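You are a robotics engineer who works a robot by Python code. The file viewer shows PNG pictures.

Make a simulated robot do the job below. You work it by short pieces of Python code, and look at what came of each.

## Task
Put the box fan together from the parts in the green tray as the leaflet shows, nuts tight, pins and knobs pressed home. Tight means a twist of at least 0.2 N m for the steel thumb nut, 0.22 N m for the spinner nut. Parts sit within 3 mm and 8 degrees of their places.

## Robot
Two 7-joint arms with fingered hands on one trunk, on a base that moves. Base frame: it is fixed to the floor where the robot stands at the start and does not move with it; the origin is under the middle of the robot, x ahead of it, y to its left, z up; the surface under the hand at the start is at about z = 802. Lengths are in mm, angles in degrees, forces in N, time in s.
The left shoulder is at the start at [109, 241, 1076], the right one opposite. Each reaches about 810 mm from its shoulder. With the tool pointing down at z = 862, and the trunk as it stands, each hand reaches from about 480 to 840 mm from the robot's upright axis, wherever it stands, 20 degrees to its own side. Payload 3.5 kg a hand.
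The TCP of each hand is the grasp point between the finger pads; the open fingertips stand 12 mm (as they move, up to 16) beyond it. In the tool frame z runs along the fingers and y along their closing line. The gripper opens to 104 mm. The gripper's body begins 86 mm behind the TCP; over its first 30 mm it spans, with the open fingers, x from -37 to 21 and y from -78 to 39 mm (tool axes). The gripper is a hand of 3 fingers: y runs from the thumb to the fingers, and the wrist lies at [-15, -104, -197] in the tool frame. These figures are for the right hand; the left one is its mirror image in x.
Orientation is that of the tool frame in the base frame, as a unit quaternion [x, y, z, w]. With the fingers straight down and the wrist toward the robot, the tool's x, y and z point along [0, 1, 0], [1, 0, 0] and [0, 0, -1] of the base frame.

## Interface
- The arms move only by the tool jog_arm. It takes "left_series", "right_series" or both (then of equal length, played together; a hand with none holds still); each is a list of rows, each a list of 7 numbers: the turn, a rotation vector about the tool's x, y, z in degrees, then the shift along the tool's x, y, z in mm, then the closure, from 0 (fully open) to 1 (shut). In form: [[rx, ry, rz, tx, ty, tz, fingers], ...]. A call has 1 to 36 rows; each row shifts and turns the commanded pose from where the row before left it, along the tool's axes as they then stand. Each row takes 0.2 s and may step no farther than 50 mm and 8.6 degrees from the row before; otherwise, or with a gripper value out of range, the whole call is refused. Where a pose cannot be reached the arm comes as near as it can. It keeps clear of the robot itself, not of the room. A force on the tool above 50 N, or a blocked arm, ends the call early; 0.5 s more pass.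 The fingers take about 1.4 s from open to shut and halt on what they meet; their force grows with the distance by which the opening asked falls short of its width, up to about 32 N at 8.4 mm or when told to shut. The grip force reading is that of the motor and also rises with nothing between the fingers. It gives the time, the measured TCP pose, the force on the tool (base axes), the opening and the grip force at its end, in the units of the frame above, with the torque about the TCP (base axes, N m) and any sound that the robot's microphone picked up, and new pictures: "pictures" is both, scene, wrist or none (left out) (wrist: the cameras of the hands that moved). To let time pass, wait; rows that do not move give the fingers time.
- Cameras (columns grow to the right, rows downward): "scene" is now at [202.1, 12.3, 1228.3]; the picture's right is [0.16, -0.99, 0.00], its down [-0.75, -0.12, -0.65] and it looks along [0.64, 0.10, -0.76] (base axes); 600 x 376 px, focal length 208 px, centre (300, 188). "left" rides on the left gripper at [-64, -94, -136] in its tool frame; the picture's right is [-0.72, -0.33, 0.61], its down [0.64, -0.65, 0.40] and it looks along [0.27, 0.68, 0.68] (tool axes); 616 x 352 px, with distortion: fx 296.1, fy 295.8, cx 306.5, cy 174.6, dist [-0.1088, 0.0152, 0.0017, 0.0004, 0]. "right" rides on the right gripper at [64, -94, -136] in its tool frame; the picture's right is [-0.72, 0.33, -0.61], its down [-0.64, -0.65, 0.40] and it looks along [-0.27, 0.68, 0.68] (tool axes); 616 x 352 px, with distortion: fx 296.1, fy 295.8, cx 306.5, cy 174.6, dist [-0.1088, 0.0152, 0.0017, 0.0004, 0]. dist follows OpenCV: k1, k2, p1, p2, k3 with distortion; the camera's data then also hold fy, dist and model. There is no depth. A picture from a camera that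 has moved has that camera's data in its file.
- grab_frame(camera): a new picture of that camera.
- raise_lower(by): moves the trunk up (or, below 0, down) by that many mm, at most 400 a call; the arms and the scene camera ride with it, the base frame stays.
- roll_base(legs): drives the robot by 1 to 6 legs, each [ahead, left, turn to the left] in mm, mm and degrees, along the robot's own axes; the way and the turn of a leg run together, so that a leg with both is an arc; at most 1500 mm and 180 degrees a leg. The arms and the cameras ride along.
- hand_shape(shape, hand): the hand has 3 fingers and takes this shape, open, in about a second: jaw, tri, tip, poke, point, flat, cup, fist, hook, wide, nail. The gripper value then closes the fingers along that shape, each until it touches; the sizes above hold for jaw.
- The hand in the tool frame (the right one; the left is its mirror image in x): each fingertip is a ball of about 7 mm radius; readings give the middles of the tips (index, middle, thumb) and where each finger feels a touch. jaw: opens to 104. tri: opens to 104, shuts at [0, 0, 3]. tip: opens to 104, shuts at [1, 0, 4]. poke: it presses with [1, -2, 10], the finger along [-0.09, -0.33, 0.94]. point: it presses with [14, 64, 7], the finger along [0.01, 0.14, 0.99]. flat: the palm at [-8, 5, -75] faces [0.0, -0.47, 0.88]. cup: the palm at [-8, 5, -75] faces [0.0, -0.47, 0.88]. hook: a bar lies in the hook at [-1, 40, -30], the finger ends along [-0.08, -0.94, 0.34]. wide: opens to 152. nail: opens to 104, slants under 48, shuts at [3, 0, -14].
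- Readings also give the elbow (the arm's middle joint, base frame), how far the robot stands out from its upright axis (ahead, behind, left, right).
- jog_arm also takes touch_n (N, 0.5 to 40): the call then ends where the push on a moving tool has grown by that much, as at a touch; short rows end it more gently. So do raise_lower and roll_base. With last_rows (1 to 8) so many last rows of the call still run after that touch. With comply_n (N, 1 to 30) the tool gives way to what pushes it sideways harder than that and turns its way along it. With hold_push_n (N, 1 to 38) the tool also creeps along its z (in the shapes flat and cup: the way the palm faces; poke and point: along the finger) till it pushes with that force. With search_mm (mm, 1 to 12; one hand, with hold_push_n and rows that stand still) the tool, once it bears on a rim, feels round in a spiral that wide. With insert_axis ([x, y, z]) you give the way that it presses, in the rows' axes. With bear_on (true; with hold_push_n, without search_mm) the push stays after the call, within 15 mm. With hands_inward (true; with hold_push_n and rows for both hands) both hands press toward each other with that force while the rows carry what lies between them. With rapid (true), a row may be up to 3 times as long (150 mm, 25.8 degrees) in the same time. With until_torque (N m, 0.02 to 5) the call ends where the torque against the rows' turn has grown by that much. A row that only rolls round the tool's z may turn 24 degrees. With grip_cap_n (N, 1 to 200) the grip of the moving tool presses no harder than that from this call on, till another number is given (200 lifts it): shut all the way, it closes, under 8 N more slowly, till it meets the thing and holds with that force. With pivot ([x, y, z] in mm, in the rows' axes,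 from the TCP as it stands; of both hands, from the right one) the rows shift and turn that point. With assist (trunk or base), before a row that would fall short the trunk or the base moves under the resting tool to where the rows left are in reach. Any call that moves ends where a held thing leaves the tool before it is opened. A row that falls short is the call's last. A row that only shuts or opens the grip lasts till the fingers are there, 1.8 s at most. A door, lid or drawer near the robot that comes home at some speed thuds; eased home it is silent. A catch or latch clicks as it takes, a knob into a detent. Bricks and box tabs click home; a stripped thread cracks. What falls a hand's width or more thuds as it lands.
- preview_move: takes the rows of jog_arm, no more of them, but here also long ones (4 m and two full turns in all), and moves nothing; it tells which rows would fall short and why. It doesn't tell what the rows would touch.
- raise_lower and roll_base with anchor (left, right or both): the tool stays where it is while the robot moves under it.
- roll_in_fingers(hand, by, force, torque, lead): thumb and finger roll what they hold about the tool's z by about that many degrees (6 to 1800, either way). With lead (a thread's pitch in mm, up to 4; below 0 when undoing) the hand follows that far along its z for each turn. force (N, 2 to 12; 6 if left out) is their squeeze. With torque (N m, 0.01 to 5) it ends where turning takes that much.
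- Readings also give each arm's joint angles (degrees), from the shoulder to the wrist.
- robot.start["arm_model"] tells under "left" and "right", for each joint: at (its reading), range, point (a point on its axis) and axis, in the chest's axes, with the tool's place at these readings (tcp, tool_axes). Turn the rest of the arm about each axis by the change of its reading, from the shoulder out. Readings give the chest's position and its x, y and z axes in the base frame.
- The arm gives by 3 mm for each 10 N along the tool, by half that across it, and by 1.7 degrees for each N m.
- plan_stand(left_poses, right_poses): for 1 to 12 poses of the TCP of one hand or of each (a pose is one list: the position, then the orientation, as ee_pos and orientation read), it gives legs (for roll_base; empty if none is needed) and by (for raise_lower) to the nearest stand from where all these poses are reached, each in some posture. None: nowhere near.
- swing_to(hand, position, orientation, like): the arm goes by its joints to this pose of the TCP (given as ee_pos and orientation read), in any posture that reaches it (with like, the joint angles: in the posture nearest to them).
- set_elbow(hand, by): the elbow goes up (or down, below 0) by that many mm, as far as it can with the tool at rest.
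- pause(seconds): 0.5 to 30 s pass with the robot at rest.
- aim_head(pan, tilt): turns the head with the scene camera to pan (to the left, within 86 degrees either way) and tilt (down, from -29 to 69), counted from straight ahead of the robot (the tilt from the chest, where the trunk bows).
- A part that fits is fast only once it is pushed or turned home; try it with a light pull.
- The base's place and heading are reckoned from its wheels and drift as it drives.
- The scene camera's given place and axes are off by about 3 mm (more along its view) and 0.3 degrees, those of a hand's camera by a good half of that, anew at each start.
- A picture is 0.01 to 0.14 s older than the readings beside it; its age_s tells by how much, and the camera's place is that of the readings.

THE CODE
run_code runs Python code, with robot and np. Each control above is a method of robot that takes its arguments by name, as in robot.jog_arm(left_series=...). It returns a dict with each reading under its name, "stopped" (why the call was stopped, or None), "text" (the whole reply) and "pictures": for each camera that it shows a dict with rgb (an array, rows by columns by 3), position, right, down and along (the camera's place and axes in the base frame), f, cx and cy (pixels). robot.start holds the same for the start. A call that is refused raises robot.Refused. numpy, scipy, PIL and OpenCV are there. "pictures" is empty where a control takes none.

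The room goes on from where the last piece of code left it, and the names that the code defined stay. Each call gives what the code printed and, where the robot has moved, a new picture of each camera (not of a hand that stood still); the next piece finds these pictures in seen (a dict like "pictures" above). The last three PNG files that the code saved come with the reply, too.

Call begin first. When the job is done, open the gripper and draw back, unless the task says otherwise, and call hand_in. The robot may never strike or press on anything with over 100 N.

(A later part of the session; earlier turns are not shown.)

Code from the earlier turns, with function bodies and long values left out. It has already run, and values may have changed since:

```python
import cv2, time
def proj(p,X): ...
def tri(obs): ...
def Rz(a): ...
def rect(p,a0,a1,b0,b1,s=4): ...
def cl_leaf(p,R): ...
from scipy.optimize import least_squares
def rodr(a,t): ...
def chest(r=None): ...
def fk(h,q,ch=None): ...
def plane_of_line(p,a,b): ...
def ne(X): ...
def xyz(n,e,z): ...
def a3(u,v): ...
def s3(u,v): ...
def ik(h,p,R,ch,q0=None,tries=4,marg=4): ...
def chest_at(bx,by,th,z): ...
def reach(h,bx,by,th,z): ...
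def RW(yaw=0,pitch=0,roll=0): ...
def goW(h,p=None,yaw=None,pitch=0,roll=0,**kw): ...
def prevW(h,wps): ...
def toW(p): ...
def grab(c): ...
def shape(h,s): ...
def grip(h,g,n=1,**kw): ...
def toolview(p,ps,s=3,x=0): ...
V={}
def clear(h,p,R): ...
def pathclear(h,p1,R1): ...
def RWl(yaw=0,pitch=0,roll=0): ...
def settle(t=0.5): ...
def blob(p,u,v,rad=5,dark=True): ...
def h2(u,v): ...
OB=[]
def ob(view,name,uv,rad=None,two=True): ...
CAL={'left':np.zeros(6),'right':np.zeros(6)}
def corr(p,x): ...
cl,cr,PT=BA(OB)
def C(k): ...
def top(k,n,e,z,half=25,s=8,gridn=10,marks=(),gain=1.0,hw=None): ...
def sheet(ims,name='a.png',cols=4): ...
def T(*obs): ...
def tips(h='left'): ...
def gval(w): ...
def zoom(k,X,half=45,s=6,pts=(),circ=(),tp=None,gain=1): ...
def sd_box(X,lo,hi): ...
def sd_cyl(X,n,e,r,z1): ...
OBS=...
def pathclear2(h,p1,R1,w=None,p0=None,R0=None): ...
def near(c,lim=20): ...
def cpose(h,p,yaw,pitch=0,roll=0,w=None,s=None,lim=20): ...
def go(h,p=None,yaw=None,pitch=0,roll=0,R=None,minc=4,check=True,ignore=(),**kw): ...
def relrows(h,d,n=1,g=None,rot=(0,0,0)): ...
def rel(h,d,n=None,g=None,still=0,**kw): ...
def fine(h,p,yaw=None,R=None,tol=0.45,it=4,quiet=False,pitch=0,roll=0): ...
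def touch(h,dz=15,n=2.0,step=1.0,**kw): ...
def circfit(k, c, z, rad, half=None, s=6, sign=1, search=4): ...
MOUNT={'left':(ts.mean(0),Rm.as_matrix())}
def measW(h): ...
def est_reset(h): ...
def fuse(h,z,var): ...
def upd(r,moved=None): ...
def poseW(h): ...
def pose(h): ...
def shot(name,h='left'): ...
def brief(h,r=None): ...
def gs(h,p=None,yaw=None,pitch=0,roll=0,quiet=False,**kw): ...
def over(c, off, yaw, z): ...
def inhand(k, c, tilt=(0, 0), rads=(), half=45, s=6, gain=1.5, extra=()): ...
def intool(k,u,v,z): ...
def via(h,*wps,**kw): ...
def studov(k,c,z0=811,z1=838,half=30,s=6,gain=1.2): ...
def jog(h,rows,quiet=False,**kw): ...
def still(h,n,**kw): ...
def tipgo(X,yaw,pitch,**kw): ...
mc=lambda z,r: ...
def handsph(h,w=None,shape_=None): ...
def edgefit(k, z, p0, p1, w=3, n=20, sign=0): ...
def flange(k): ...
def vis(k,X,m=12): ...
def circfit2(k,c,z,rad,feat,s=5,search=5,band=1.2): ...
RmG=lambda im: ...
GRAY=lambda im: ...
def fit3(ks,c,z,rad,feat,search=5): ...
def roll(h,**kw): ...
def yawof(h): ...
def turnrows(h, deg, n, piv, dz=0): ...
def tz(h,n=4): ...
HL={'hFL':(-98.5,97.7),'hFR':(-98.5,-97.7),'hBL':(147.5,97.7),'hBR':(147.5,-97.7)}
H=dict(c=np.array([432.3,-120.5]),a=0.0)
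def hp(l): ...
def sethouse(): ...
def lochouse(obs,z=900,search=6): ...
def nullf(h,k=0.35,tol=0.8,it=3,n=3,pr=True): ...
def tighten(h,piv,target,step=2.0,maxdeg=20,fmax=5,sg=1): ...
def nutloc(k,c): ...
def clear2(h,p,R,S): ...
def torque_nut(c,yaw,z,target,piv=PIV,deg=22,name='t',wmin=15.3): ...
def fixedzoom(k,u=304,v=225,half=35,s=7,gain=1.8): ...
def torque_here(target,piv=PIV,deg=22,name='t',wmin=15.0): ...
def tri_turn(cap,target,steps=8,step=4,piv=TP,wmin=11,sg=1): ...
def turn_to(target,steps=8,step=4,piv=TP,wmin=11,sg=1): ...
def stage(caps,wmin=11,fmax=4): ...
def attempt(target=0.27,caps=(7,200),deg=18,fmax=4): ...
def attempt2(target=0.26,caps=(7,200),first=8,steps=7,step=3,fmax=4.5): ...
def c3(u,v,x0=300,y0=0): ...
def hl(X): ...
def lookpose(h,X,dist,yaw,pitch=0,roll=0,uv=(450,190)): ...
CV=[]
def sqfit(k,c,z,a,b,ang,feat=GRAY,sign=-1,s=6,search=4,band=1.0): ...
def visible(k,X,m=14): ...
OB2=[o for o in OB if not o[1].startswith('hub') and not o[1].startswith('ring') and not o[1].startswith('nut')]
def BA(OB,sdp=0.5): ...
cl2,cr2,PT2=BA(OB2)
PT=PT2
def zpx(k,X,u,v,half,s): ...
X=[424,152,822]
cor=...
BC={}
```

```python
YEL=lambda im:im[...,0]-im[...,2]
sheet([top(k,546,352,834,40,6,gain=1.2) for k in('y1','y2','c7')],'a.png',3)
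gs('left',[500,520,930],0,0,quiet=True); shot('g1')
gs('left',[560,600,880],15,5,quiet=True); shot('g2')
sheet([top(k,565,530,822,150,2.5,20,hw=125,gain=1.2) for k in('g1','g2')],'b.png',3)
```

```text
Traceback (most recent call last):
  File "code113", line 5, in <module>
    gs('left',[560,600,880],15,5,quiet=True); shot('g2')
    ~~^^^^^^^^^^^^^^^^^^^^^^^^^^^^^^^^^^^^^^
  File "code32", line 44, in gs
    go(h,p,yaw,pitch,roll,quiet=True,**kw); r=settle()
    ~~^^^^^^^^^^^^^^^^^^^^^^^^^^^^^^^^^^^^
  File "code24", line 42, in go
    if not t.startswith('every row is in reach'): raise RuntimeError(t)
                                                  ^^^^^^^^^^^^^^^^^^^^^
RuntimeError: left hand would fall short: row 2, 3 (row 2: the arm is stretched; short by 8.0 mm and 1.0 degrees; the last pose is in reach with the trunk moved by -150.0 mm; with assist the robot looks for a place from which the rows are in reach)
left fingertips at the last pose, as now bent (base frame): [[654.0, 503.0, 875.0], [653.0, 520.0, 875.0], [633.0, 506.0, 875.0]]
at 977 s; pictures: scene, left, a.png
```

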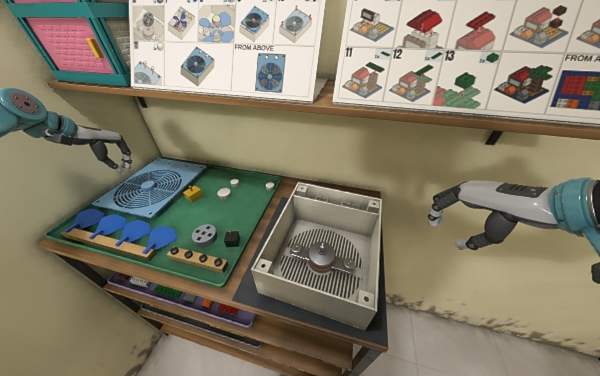

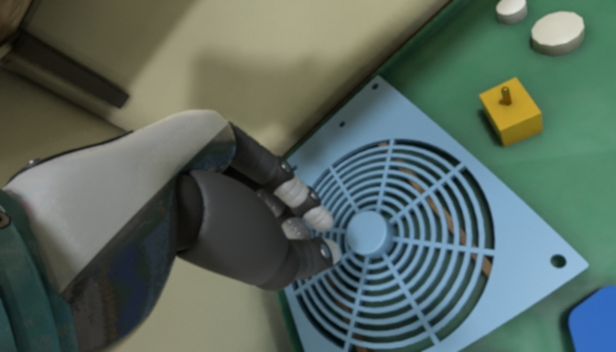

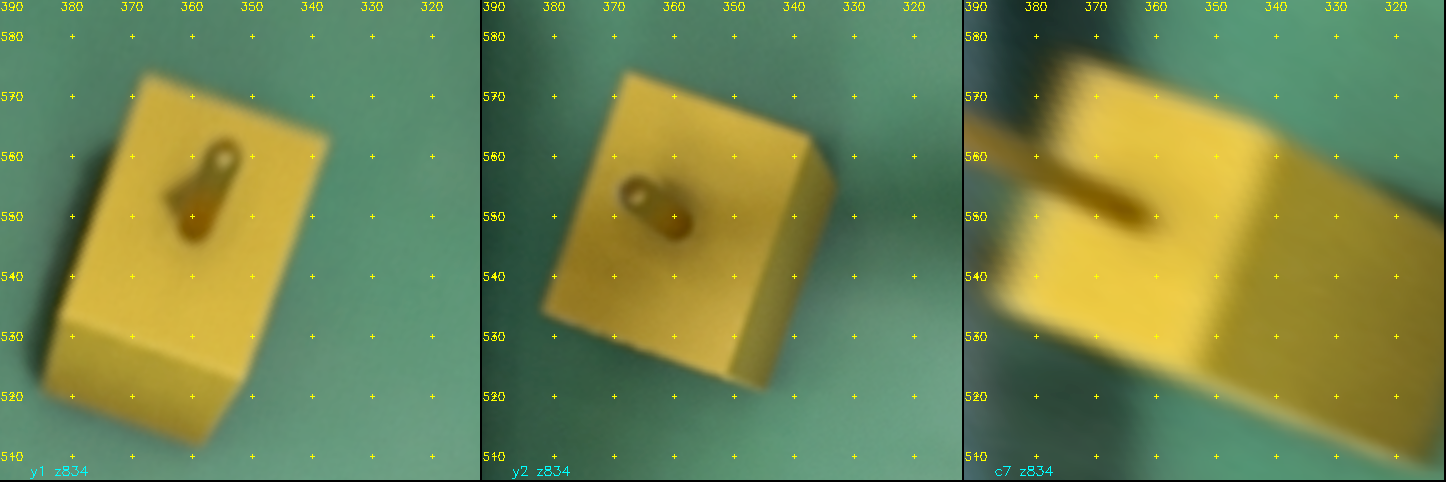

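```python
H['c']=np.array([428,-87.]); H['a']=-3.5
lochouse([('l140',['hBL']),('l141',['hBL']),('l142',['hFR','hBL']),('l143',['hBL','hBR'])],z=898,search=4)
for k in('bigBL','bigBR'): print(k,hl(PT[k]))
def sethouse():
    n,e=H['c']; B=lambda lo,hi:('h',lo,hi)
    OBS.update({'hL':B((-116,110.5,800),(165,115,903)),'hR':B((-116,-115,800),(165,-110.5,903)),'hF':B((-116,-115,800),(-112,115,903)),'hB':B((160.5,-115,800),(165,115,903)),'hP':B((111.5,-115,800),(115.5,115,897)),
    'bossFL':B((-115,83.5,800),(-84,115,898)),'bossFR':B((-115,-115,800),(-84,-83.5,898)),'bossBL':B((133,83.5,800),(165,115,898)),'bossBR':B((133,-115,800),(165,-83.5,898)),
    'pock':B((118,-65,800),(158,58,872)),'motor':('c',n,e,32,846),'shaft':('c',n,e,7,889)})
def clear2(h,p,R,S):
    X=p+S[:,:3]@R.T; XL=(X-np.r_[H['c'],0])@Rz(H['a']); out={}
    for k,o in OBS.items(): out[k]=float(((sd_box(X,*o[1:]) if o[0]=='b' else sd_box(XL,*o[1:]) if o[0]=='h' else sd_cyl(X,*o[1:]))-S[:,3]).min())
    o='right' if h=='left' else 'left'; po,Ro=poseW(o); So=handsph(o); Y=po+So[:,:3]@Ro.T
    out['otherhand']=float((np.linalg.norm(X[:,None]-Y[None],axis=2)-S[:,3][:,None]-So[:,3][None]).min()); return out
sethouse()
ya=-90+H['a']
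for rl in(-30,30): print(rl,RWl(ya,0,rl)[:,2])
for nm,l,w in(('black',(138,40),24),('yellow',(138,-40),38)):
    for z in(888,926):
        p=[*hp((l[0]+1,l[1])),z]; print(nm,z,cpose('left',p,ya,0,30,w=w+8,s='jaw',lim=25))
gs('left',[450,200,950],-40,0,quiet=True)
prevW('left',[([480,0,960],ya,0,30),([*hp((139,40)),926],ya,0,30),([*hp((139,40)),888],ya,0,30),([*hp((139,40)),926],ya,0,30),([*hp((139,-40)),926],ya,0,30),([*hp((139,-40)),888],ya,0,30)])
sheet([top('g1',600,480,821,120,3.5,20,hw=90,gain=1.2)],'b.png',3)
```

```text
H {'c': array([428.37, -86.49]), 'a': -3.145018904472639} res [[0.3, -1.5], [0.9, -0.9], [-0.0, -0.9], [0.3, -0.7], [-0.4, 1.8], [-1.1, 2.2]]
bigBL [157.29 -17.86]
bigBR [156.74 -66.05]
-30 [-0.5   0.03 -0.87]
30 [ 0.5  -0.03 -0.87]
black 888 {'bossBL': -2.5, 'hP': 1.5, 'pock': 2.0, 'hB': 2.5, 'hL': 22.7}
black 926 {'shelf': 7.0, 'hB': 19.4, 'hP': 22.8, 'bossBL': 24.0}
yellow 888 {'bossBR': -2.0, 'hP': 1.5, 'hB': 2.5, 'pock': 3.8, 'hR': 21.2}
yellow 926 {'shelf': 11.3, 'bossBR': 17.4, 'hB': 19.4, 'hP': 22.8}
every row is in reach
left fingertips at the last pose, as now bent (base frame): [[534.0, -227.0, 881.0], [549.0, -231.0, 890.0], [543.0, -208.0, 885.0]]
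at 980 s; pictures: scene, left, b.png
```

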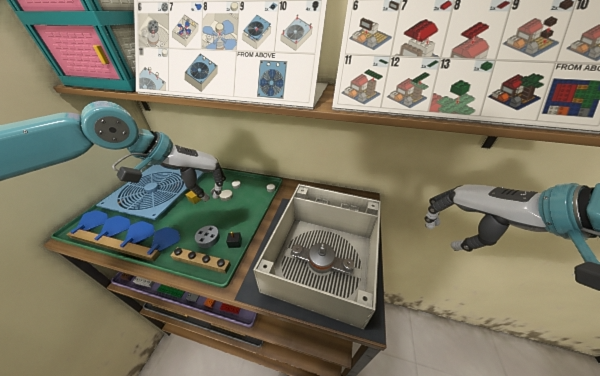

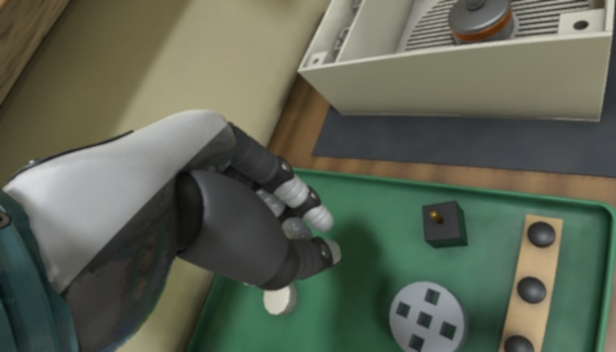

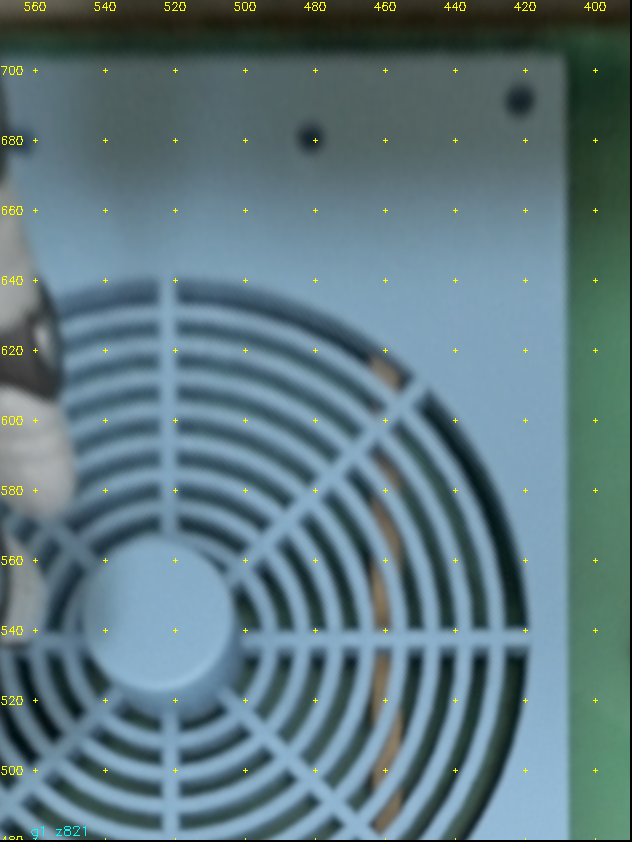

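```python
shape('left','tip'); grip('left',gval(42),quiet=True)
cb=np.array([421.7,148.0]); del OBS['black']
print(cpose('left',[*cb,828.5],19.4,w=42))
gs('left',[*cb,900],19.4,quiet=True); gs('left',[*cb,828.5],19.4,touch_n=3); shot('b1')
grip('left',1.0,grip_cap_n=7); still('left',2); shot('b2')
rel('left',[0,0,40],n=5,still=2); shot('b3')
def boxov(k,c,z1,a,b,ang,hgt=30,half=55,s=5,gain=1.6,tilt=None):
    im=zoom(k,[*c,z1-8],half,s,gain=gain); p=C(k); u,v=proj(p,[*c,z1-8])[0]; R=Rz(ang) if tilt is None else tilt@Rz(ang)
    L=lambda x,y,z:np.array([*c,z1])+R@np.array([x,y,z]); f=lambda Q:np.round((proj(p,Q)-[u-half,v-half])*s*16).astype(np.int32)
    sq=[(a/2,b/2),(-a/2,b/2),(-a/2,-b/2),(a/2,-b/2)]
    for z in(0,-hgt): cv2.polylines(im,[f([L(x,y,z) for x,y in sq])],True,(255,255,0) if z==0 else (0,255,255),1,cv2.LINE_AA,4)
    cv2.polylines(im,[f([L(0,0,0),L(0,0,19.5)])],False,(255,0,0),1,cv2.LINE_AA,4); return im
sheet([boxov('b1',cb,834,28,32,19.4),boxov('b2',cb,834,28,32,19.4),boxov('b3',cb,874,28,32,19.4)],'a.png',3)
```

```text
{'pins': 5.3, 'rimR': 15.9}
L [421.9 147.9 828.3] yaw 19.2 z [-0.01 -0.  ] Fm [0.1 0.1 0.2] T [-0.02 -0.01  0.  ] w 42.5 gf 0.1
L [421.4 148.2 827.6] yaw 19.2 z [-0.01 -0.  ] Fm [0.1 0.  0.1] T [ 0.01  0.02 -0.01] w 27.4 gf 6.9
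    left_touch: [[-0.3, 15.9, 3.7], -, [-0.1, -13.3, 3.4]]
L [421.4 148.2 827.6] yaw 19.2 z [-0.01 -0.  ] Fm [-0.2  0.1  0.1] T [ 0.   -0.03  0.  ] w 27.7 gf 7.1
    left_touch: [[0.0, 15.4, 2.7], -, [0.1, -12.9, 2.6]]
L [421.2 148.1 867.4] yaw 19.2 z [-0.01 -0.  ] Fm [-0.1 -0.3 -0.2] T [ 0.   -0.01  0.02] w 27.7 gf 7.0
    left_touch: [[-0.5, 16.0, 3.2], -, [0.9, -12.9, 3.3]]
at 993 s; pictures: scene, left, a.png
```

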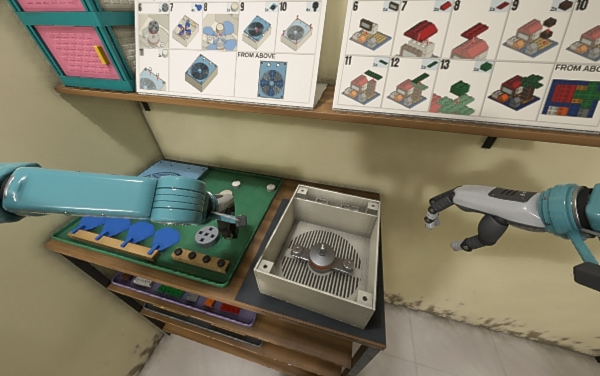

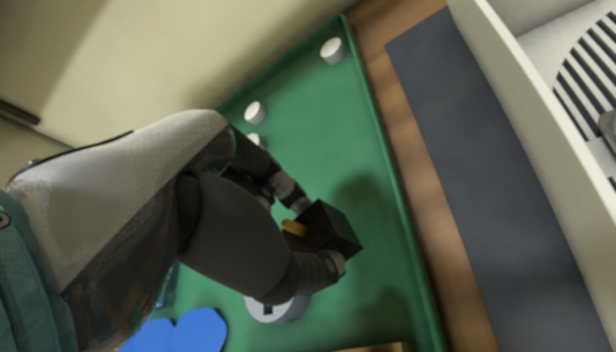

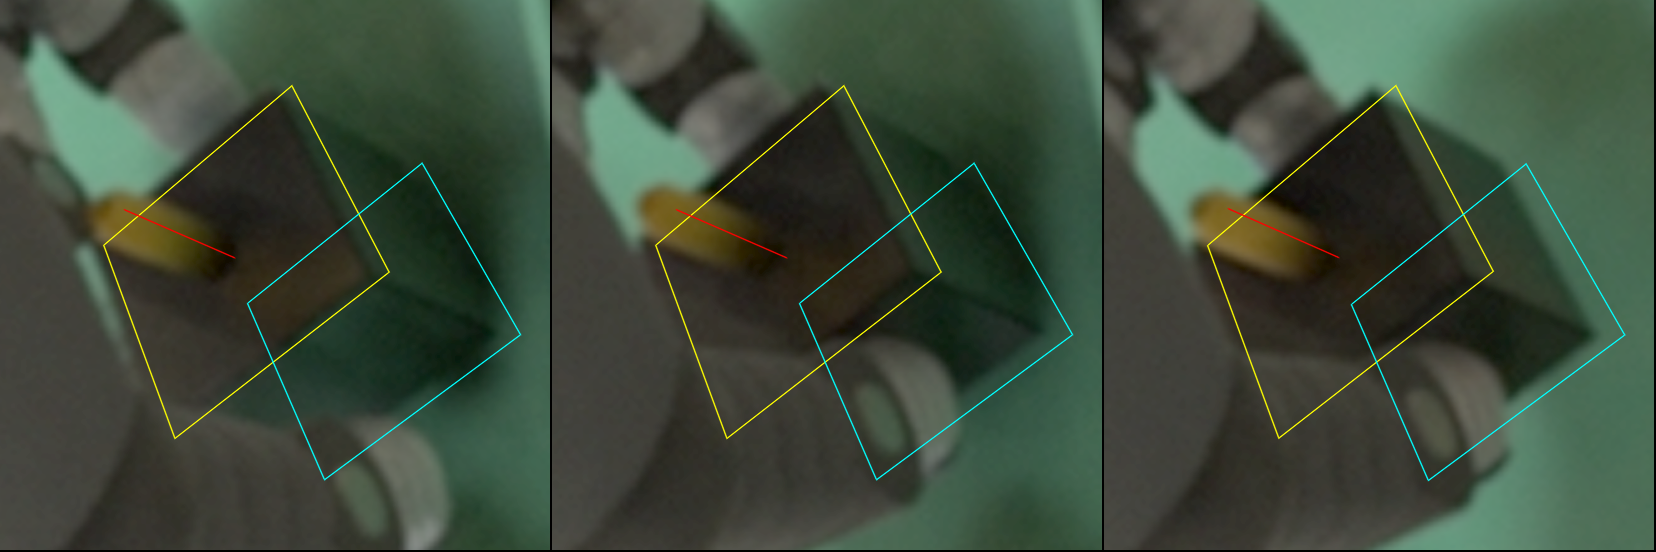

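```python
via('left',([470,190,875],-10),([510,200,860],-55))
rel('left',[0,0,-24],quiet=True); touch('left',14,1.5,0.6); P0,_=poseW('left')
grip('left',gval(42),quiet=True); rel('left',[0,0,45],n=5,still=2); shot('b4')
gs('left',[505,215,880],-55,0,30); shot('b5')
cb=P0[:2]+(Rz(-55)@[1.3,2,0])[:2]
DARK=lambda im:-im[...,1]
for k in('b4','b5'):
    best=max([(sqfit(k,cb,834,28,32,a,feat=lambda im:im[...,0]-im[...,1],sign=1,search=5),a) for a in np.arange(-61,-49,0.5)],key=lambda t:t[0][1]); print(k,best)
sheet([top(k,*cb,834,30,7,gain=1.6) for k in('b4','b5')],'a.png')
```

```text
L [510.7 200.3 859.7] yaw -54.8 z [ 0.01 -0.  ] Fm [ 0.1 -0.1 -0.2] T [-0.    0.01 -0.03] w 27.6 gf 7.2
    left_touch: [[0.0, 15.4, 3.0], -, [0.3, -13.3, 2.5]]
L [510.5 200.1 827.7] yaw -55.2 z [ 0. -0.] F [ 0.8 -0.8  0.4] T [-0.01  0.01 -0.03] w 27.6 gf 6.7 STOP stopped in row 18 (left hand): the force on the tool changed by as much as 
    left_touch: [[-0.1, 15.5, 2.7], -, [-0.4, -12.6, 2.4]]
L [511.1 200.  871.7] yaw -55.2 z [ 0. -0.] Fm [-0.   0.1  0.3] T [-0.03 -0.   -0.04] w 42.7 gf 0.0
L [504.7 214.7 880.2] yaw -54.9 z [0.41 0.29] Fm [ 0.2 -0.1  0.3] T [ 0.05 -0.02 -0.01] w 42.7 gf 0.0
b4 ((array([512.37, 199.52]), 6.999714374542236), np.float64(-56.5))
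b5 ((array([513.54, 197.86]), 7.34084415435791), np.float64(-54.0))
at 1006 s; pictures: scene, left, a.png
```

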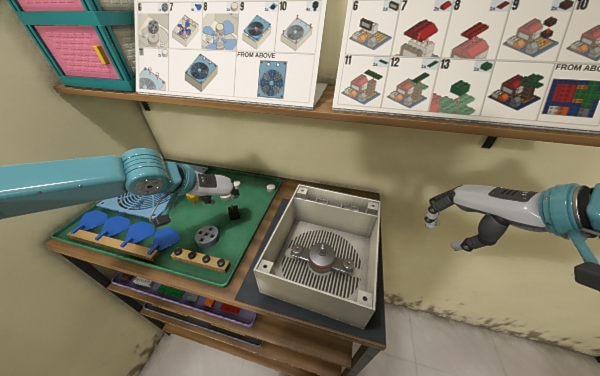

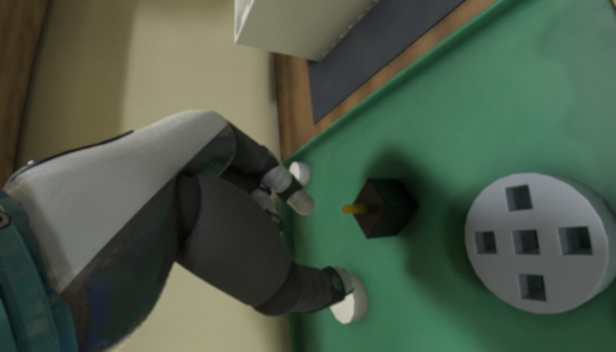

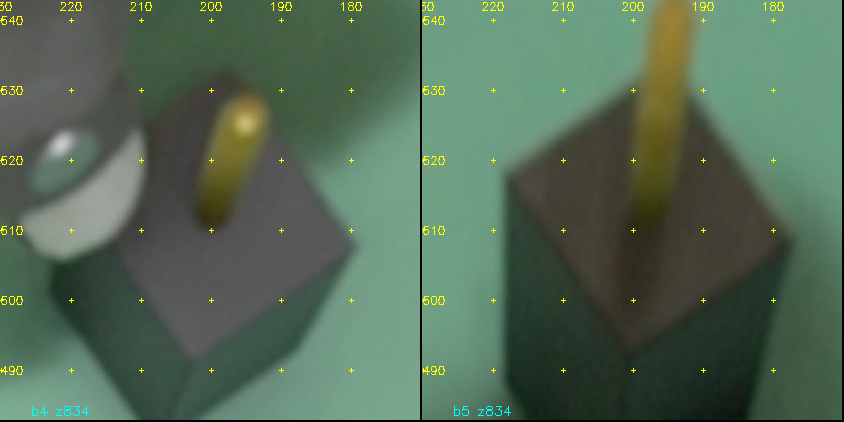

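```python
cb=np.array([513,198.7]); R=RWl(-55,0,30)
pt=np.array([*cb,825.0])-R@[0,0.3,3.3]; print(cpose('left',pt,-55,0,30,w=42))
gs('left',pt+[0,0,45]-0*R[:,2],-55,0,30,quiet=True); gs('left',pt,-55,0,30,touch_n=3); shot('b6')
grip('left',1.0,grip_cap_n=7); grip('left',1.0,grip_cap_n=12); shot('b7')
rel('left',[0,0,30],n=5,still=2); shot('b8')
sheet([boxov('b6',cb,834,28,32,-55),boxov('b7',cb,834,28,32,-55),boxov('b8',cb,864,28,32,-55)],'a.png',3)
```

```text
{}
L [511.  197.9 827.6] yaw -55.4 z [0.41 0.28] Fm [ 0.1  0.2 -0.1] T [ 0.03 -0.01 -0.01] w 42.7 gf 0.0
L [510.6 197.8 827.4] yaw -55.4 z [0.41 0.28] Fm [ 0.2 -0.2  0.2] T [ 0.   -0.01  0.01] w 27.4 gf 7.0
    left_touch: [[-0.3, 15.6, 3.5], -, [0.4, -13.9, 2.6]]
L [510.6 197.8 827.4] yaw -55.4 z [0.41 0.28] Fm [ 0.2 -0.2  0.1] T [0.   0.   0.01] w 22.7 gf 12.1
    left_touch: [[-0.2, 14.7, 3.9], -, [-0.4, -14.0, 3.3]]
L [511.  197.6 857.6] yaw -55.4 z [0.41 0.28] Fm [-0.1 -0.2 -0. ] T [0.   0.04 0.02] w 22.6 gf 11.8
    left_touch: [[0.0, 15.0, 3.7], -, [0.0, -13.3, 2.8]]
at 1014 s; pictures: scene, left, a.png
```

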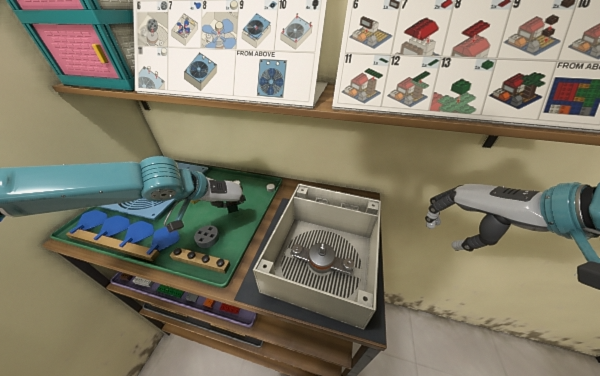

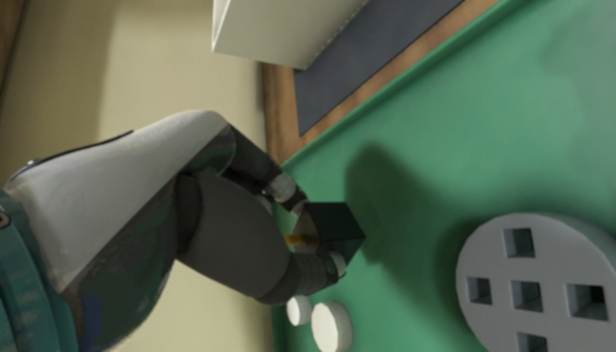

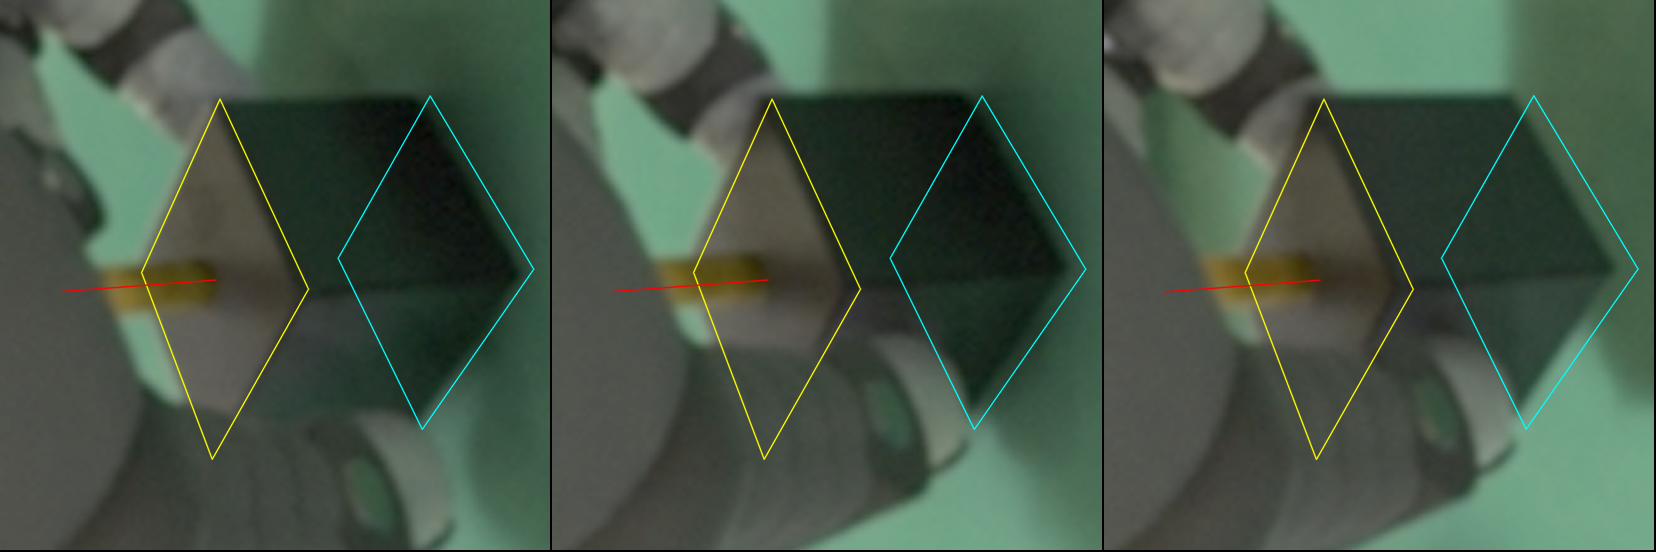

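```python
def tcp_for(c,z,yaw,oy,ox):
    d=Rz(yaw)@[oy,ox,0]; return np.array([c[0]-d[0],c[1]-d[1],z])
H['c']=np.array([428.4,-88.0]); H['a']=-3.3; sethouse(); ya=-90+H['a']
PK={'b':(137.8,39.8),'y':(137.8,-39.8)}
via('left',([490,180,935],-65,0,30),([490,20,938],ya,0,30),([520,-52,935],ya,0,30)); shot('b9')
gs('left',tcp_for(hp(PK['b']),924,ya,0.8,2.2),ya,0,30); shot('b10')
def pockov(k,which,half=50,s=6,gain=1.2):
    c=hp(PK[which]); a,b=(33,29) if which=='b' else (33,43); im=zoom(k,[*c,872],half,s,gain=gain); p=C(k); u,v=proj(p,[*c,872])[0]; R=Rz(H['a'])
    for d in(0,2.7):
        Q=[np.array([*c,872.3])+R@[x*(a/2+d),y*(b/2+d),0] for x,y in((1,1),(-1,1),(-1,-1),(1,-1))]; cv2.polylines(im,[np.round((proj(p,Q)-[u-half,v-half])*s*16).astype(np.int32)],True,(255,255,0),1,cv2.LINE_AA,4)
    return im
sheet([pockov('b9','b'),pockov('b9','y'),pockov('b10','b'),pockov('b10','y'),pockov('l140','b'),pockov('l141','y')],'a.png',3)
```

```text
L [520.1 -53.7 935.4] yaw -93.5 z [ 0.5  -0.04] Fm [-0.1  0.1 -0.4] T [-0.03 -0.   -0.02] w 22.5 gf 11.5
    left_touch: [[-0.8, 15.0, 3.9], -, [-0.1, -13.7, 3.3]]
L [566.4 -54.6 923.3] yaw -93.2 z [ 0.5  -0.03] Fm [ 0.   0.  -0.2] T [0.   0.04 0.03] w 22.5 gf 11.7
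    left_touch: [[0.3, 15.2, 3.6], -, [0.1, -13.8, 3.2]]
at 1019 s; pictures: scene, left, a.png
```

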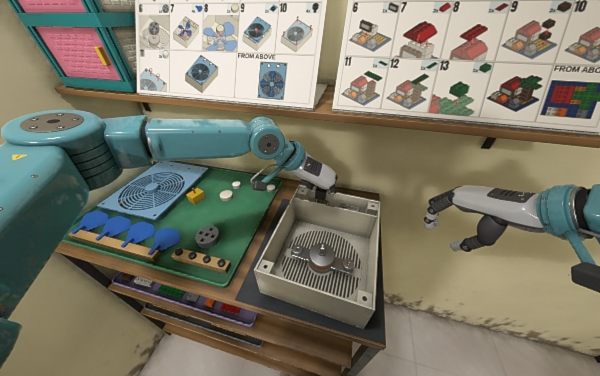

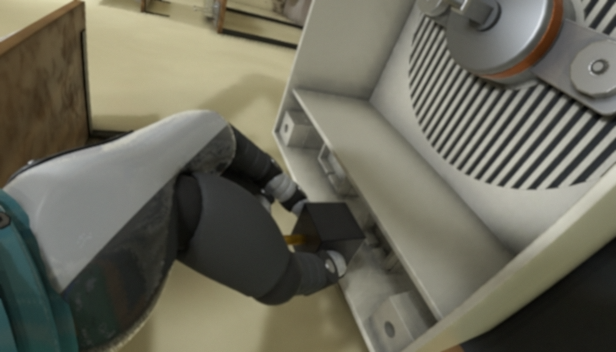

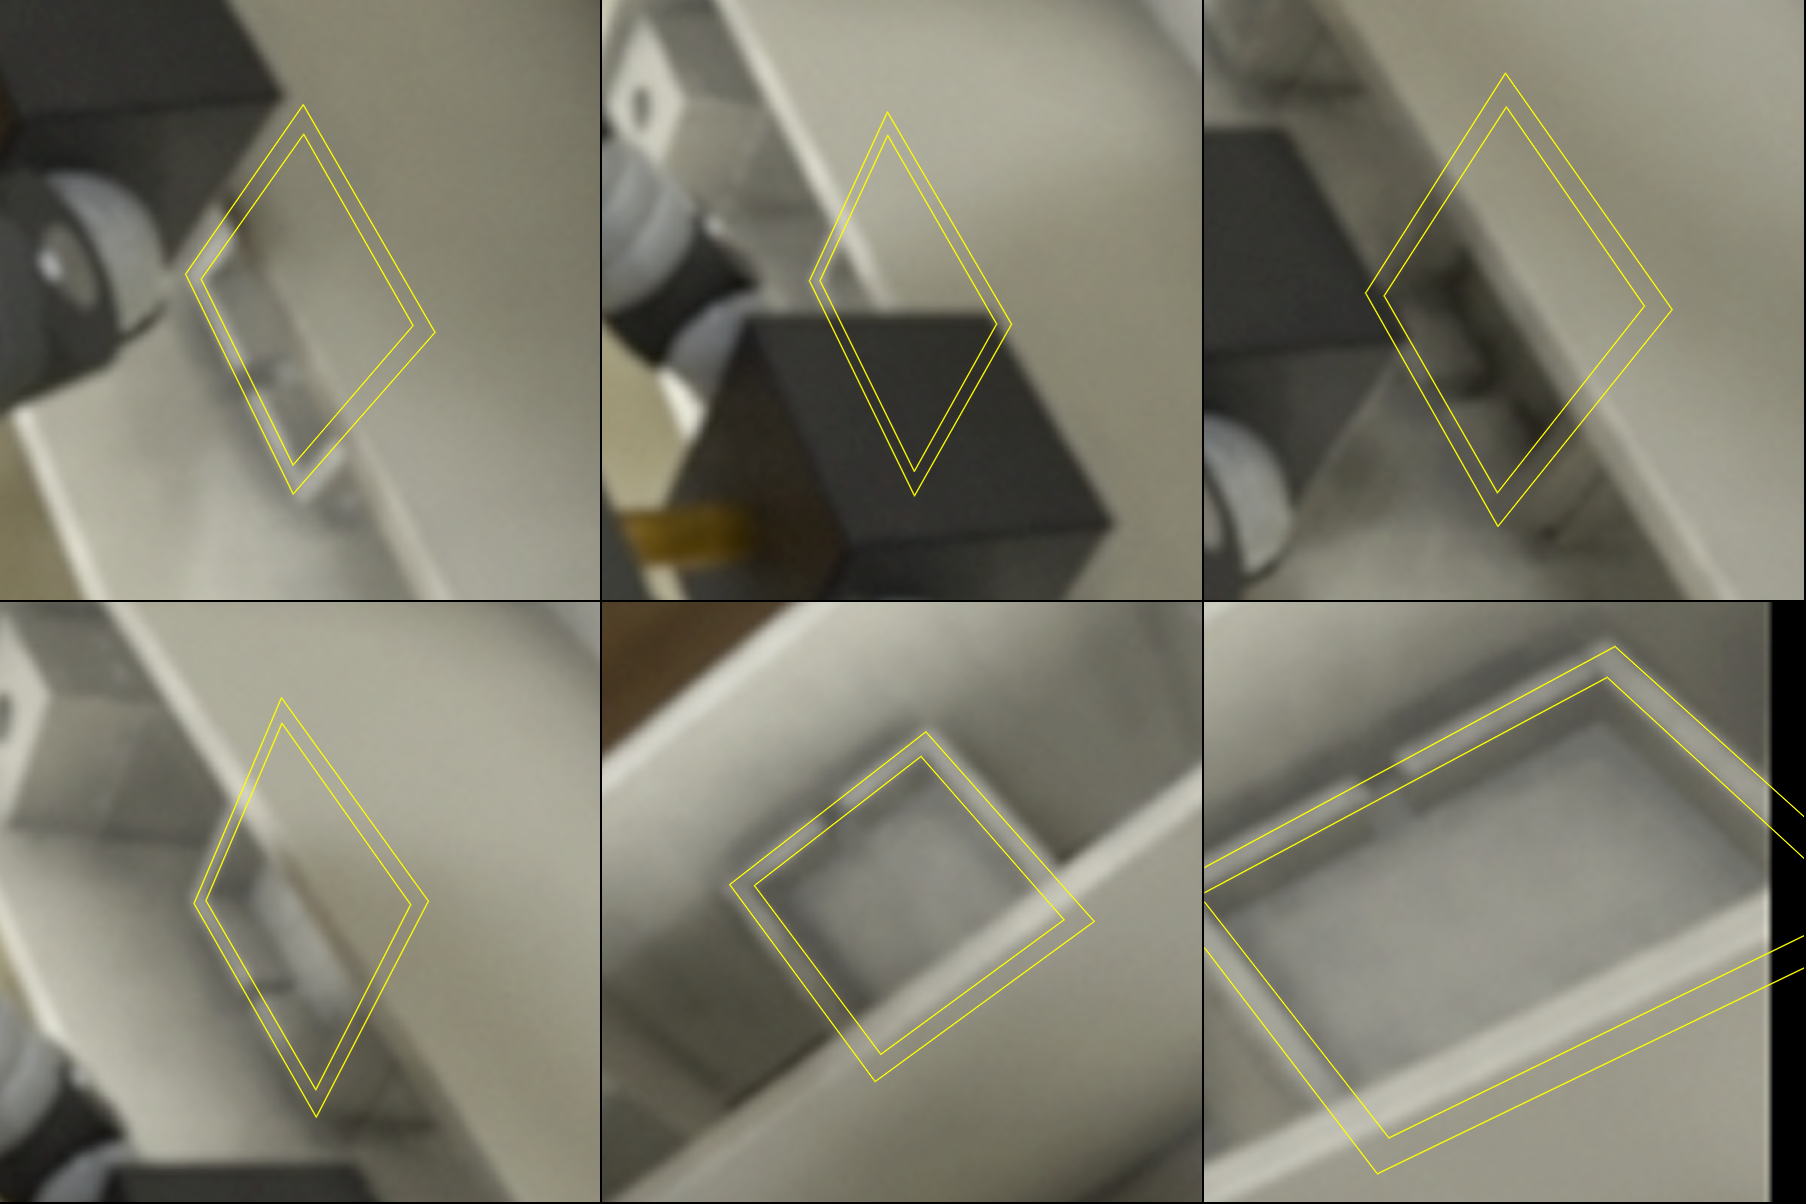

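```python
gs('left',tcp_for(hp(PK['b']),900,ya,0.8,2.2),ya,0,30,touch_n=3,minc=0)
r=touch('left',18,2,0.5); settle(); brief('left'); shot('b11')
sheet([pockov('b11','b',60,5)],'a.png',3)
```

```text
L [566.  -54.9 899.9] yaw -93.1 z [ 0.49 -0.03] Fm [ 0.5 -0.3  0. ] T [-0.01 -0.    0.01] w 23.4 gf 11.8
    left_touch: [[-0.2, 14.7, 4.3], -, [1.0, -14.0, 3.6]]
L [568.5 -54.8 885.8] yaw -93.1 z [ 0.49 -0.03] F [-0.9 -0.3  1.4] T [-0.    0.02  0.01] w 23.4 gf 11.7
    left_touch: [[0.3, 14.7, 4.3], -, [0.3, -14.4, 3.6]]
L [568.5 -54.8 885.8] yaw -93.1 z [ 0.49 -0.03] Fm [-0.3  0.1  1.8] T [-0.    0.02 -0.02] w 23.4 gf 12.3
    left_touch: [[0.0, 15.7, 3.7], -, [-0.6, -14.3, 3.0]]
at 1029 s; pictures: scene, left, a.png
```

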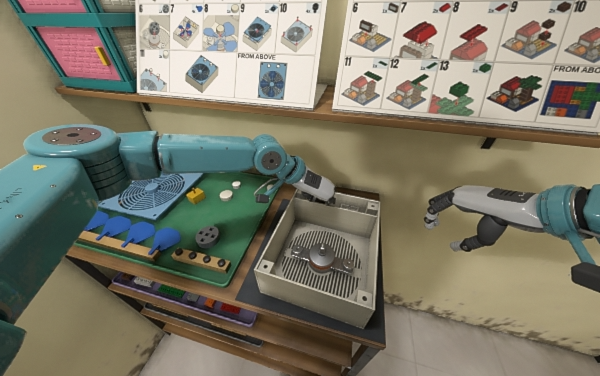

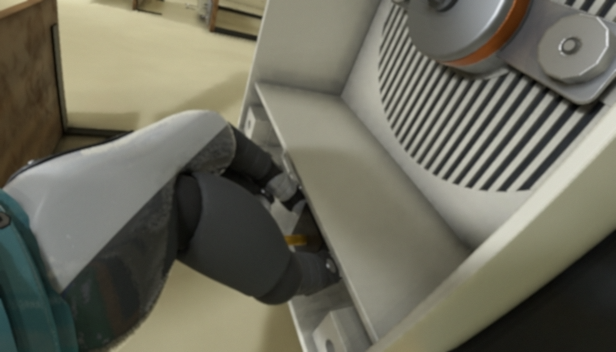

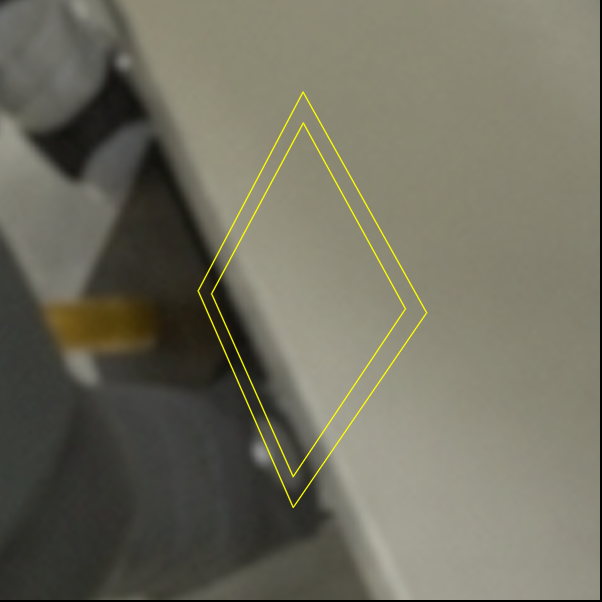

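```python
rel('left',[0,0,-1.2],still=3)
rel('left',[0,-0.5,1.0],quiet=True)
jog('left',[[0,0,0,0,0,0,gval(w)] for w in(26,30,33,33)])
rel('left',[0,0,20],n=6,still=1,touch_n=4)
grip('left',gval(40),quiet=True); rel('left',[0,0,18],n=3,still=1)
via('left',([520,-52,935],ya,0,30),([490,20,940],-50,0,10),([520,20,945],0,-8)); shot('b12')
sheet([boxov('b12',hp(PK['b']),893.5,32,28,H['a'],half=50,s=7,gain=1.3)],'a.png',3)
```

```text
L [567.1 -54.6 884.4] yaw -93.0 z [ 0.5  -0.03] Fm [-0.1  0.1  3.7] T [ 0.01 -0.01 -0.01] w 23.4 gf 12.6
    left_touch: [[0.3, 15.5, 4.2], -, [0.6, -13.8, 2.3]]
L [567.5 -55.8 885.1] yaw -93.1 z [ 0.5  -0.03] Fm [0.1 0.3 0.7] T [-0.    0.03 -0.01] w 31.9 gf 0.1
L [566.9 -55.7 905. ] yaw -93.1 z [ 0.5  -0.03] F [-0.3 -0.  -0.4] T [0.02 0.01 0.02] w 32.0 gf 0.1
L [567.  -55.6 923. ] yaw -93.1 z [ 0.5  -0.03] F [-0.4 -0.1 -0.6] T [-0.01 -0.   -0.01] w 37.8 gf 0.0
L [520.2  20.6 944.7] yaw 0.1 z [-0.14  0.  ] Fm [ 0.3 -0.2 -0.4] T [ 0.01 -0.02 -0.01] w 37.8 gf 0.1
at 1041 s; pictures: scene, left, a.png
```

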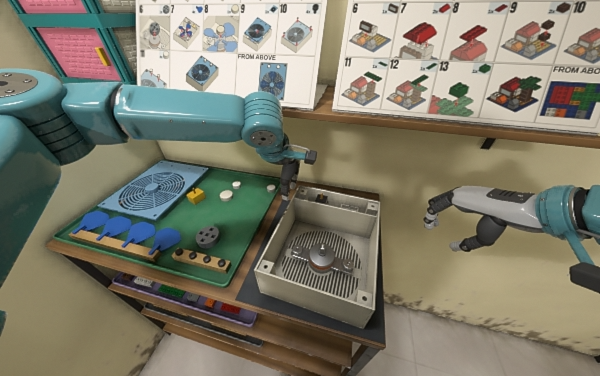

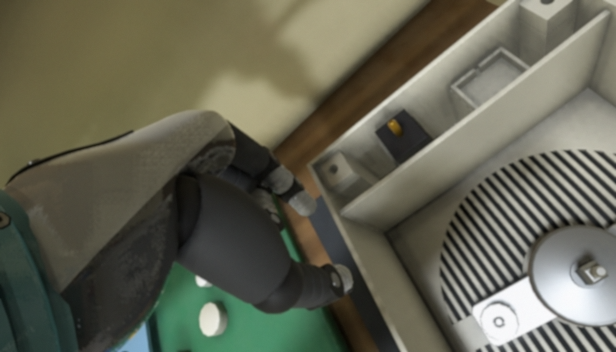

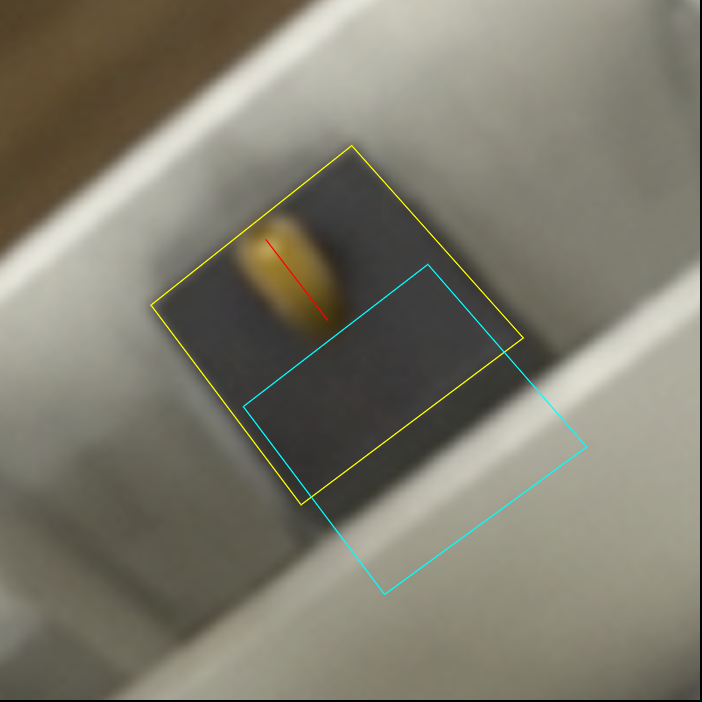

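```python
cy=np.array([548.4,359.6]); del OBS['yellow']; OBS['swb']=('h',(121,25,800),(154,54,893))
grip('left',gval(56),quiet=True)
R=RWl(-19,0,30); pt=np.array([*cy,825.0])-R@[0,0.3,3.3]; print(cpose('left',pt,-19,0,30,w=56))
via('left',([480,150,945],-10,0,10),([520,340,920],-19,0,30))
gs('left',pt+[0,0,45],-19,0,30,quiet=True); shot('y4'); gs('left',pt,-19,0,30,touch_n=3); shot('y5')
grip('left',1.0,grip_cap_n=7); grip('left',1.0,grip_cap_n=12); shot('y6'); P0=poseW('left')[0]
rel('left',[0,0,30],n=5,still=2); shot('y7')
sheet([boxov('y5',cy,835.5,42,32,-19),boxov('y6',cy,835.5,42,32,-19),boxov('y7',cy,865.5,42,32,-19)],'a.png',3)
```

```text
{}
L [521.3 339.2 919.2] yaw -18.8 z [0.16 0.47] Fm [ 0.1  0.2 -0.4] T [-0.01 -0.01 -0.02] w 55.7 gf 0.1
L [547.8 358.3 827.3] yaw -19.0 z [0.16 0.47] Fm [ 0.3 -0.1  0.2] T [0.01 0.   0.01] w 55.7 gf 0.1
L [547.7 358.6 826.9] yaw -19.0 z [0.16 0.47] Fm [ 0.  -0.2  0.1] T [-0.    0.01 -0.01] w 37.8 gf 7.4
    left_touch: [[0.2, 21.0, 4.0], -, [0.5, -21.0, 3.3]]
L [547.7 358.6 826.9] yaw -19.0 z [0.16 0.47] Fm [-0.  -0.3  0.2] T [-0.01 -0.01  0.01] w 36.3 gf 12.1
    left_touch: [[0.0, 21.3, 3.9], -, [0.2, -21.3, 3.6]]
L [548.1 358.8 857.2] yaw -19.0 z [0.16 0.47] Fm [-0.1 -0.4 -0.4] T [0.   0.   0.02] w 35.9 gf 11.8
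    left_touch: [[0.1, 21.0, 4.4], -, [0.5, -20.9, 2.7]]
at 1053 s; pictures: scene, left, a.png
```

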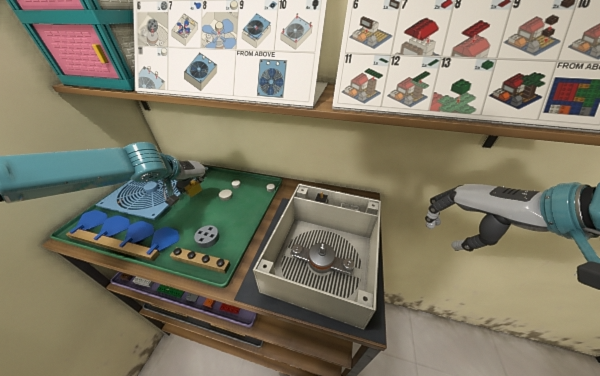

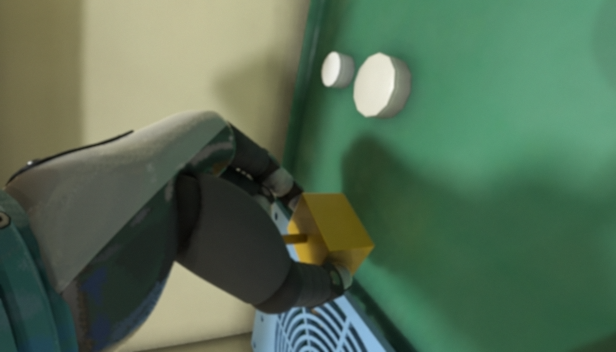

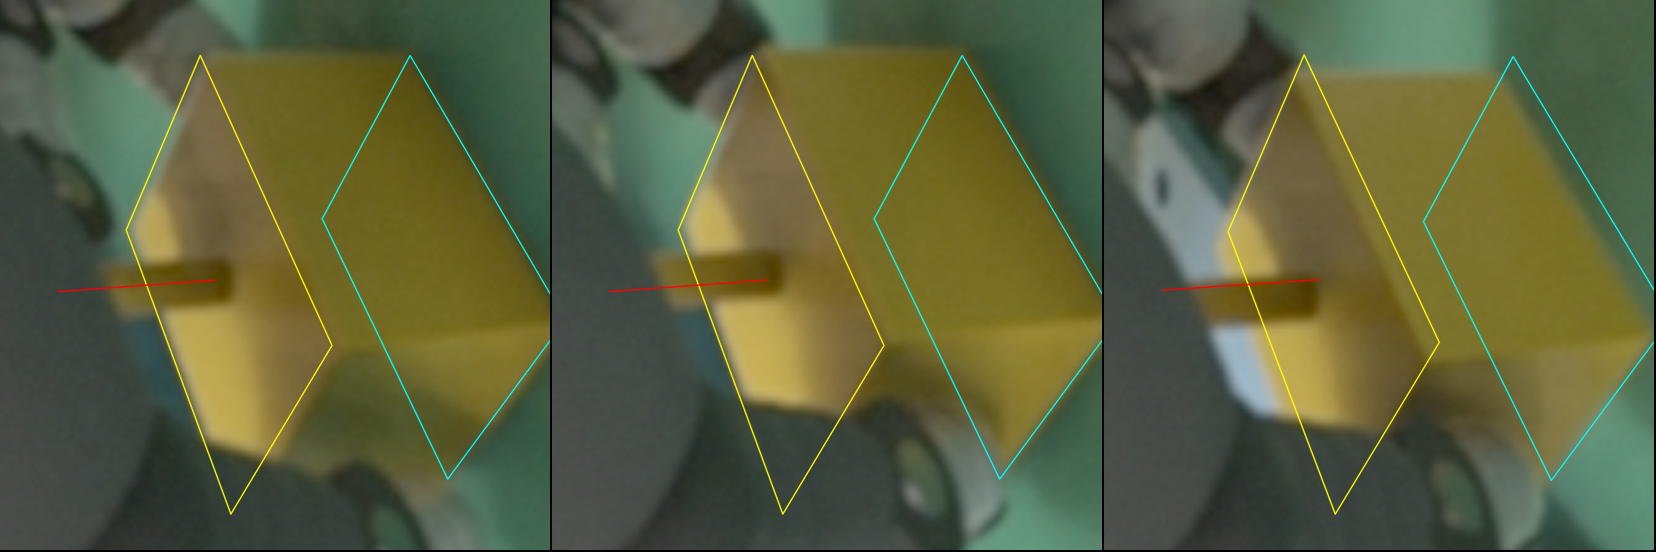

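```python
via('left',([500,300,930],-30,0,30),([480,150,945],-65,0,30),([490,20,945],ya,0,30),([515,-135,940],ya,0,30)); shot('y8')
gs('left',tcp_for(hp(PK['y']),924,ya,0.2,1.6),ya,0,30); shot('y9')
gs('left',tcp_for(hp(PK['y']),900,ya,0.2,1.6),ya,0,30,touch_n=3,minc=0); shot('y10')
r=touch('left',18,2,0.5); settle(); brief('left'); shot('y11')
sheet([pockov(k,'y',60,5) for k in('y8','y9','y11')],'a.png',3)
```

```text
L [ 515.3 -135.5  940.9] yaw -93.2 z [ 0.5  -0.04] Fm [ 0.2 -0.1 -0.3] T [ 0.01 -0.04  0.  ] w 35.6 gf 12.0
    left_touch: [[0.2, 20.2, 4.2], -, [1.0, -22.3, 3.6]]
L [ 563.4 -135.7  923.1] yaw -93.3 z [ 0.5  -0.03] Fm [-0.1  0.1  0.4] T [0.02 0.03 0.  ] w 35.6 gf 11.7
    left_touch: [[0.7, 20.1, 3.8], -, [1.5, -21.7, 3.0]]
L [ 561.4 -136.2  899.1] yaw -93.3 z [ 0.5  -0.03] Fm [-0.1 -0.2 -0.2] T [ 0.   -0.01 -0.03] w 35.6 gf 11.9
    left_touch: [[0.6, 19.5, 3.6], -, [0.8, -22.5, 3.4]]
L [ 561.5 -135.3  891.7] yaw -93.3 z [ 0.5  -0.03] F [ 0.4 -0.2  0.4] T [-0.    0.01 -0.04] w 35.6 gf 11.8 STOP stopped in row 16 (left hand): the force on the tool changed by as much as 
    left_touch: [[0.6, 20.1, 4.3], -, [0.3, -21.7, 2.9]]
L [ 561.5 -135.3  891.7] yaw -93.3 z [ 0.5  -0.03] Fm [ 0.5 -0.1  0.5] T [-0.    0.03  0.  ] w 35.6 gf 11.4
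    left_touch: [[0.9, 19.6, 3.7], -, [1.3, -22.3, 1.4]]
at 1067 s; pictures: scene, left, a.png
```

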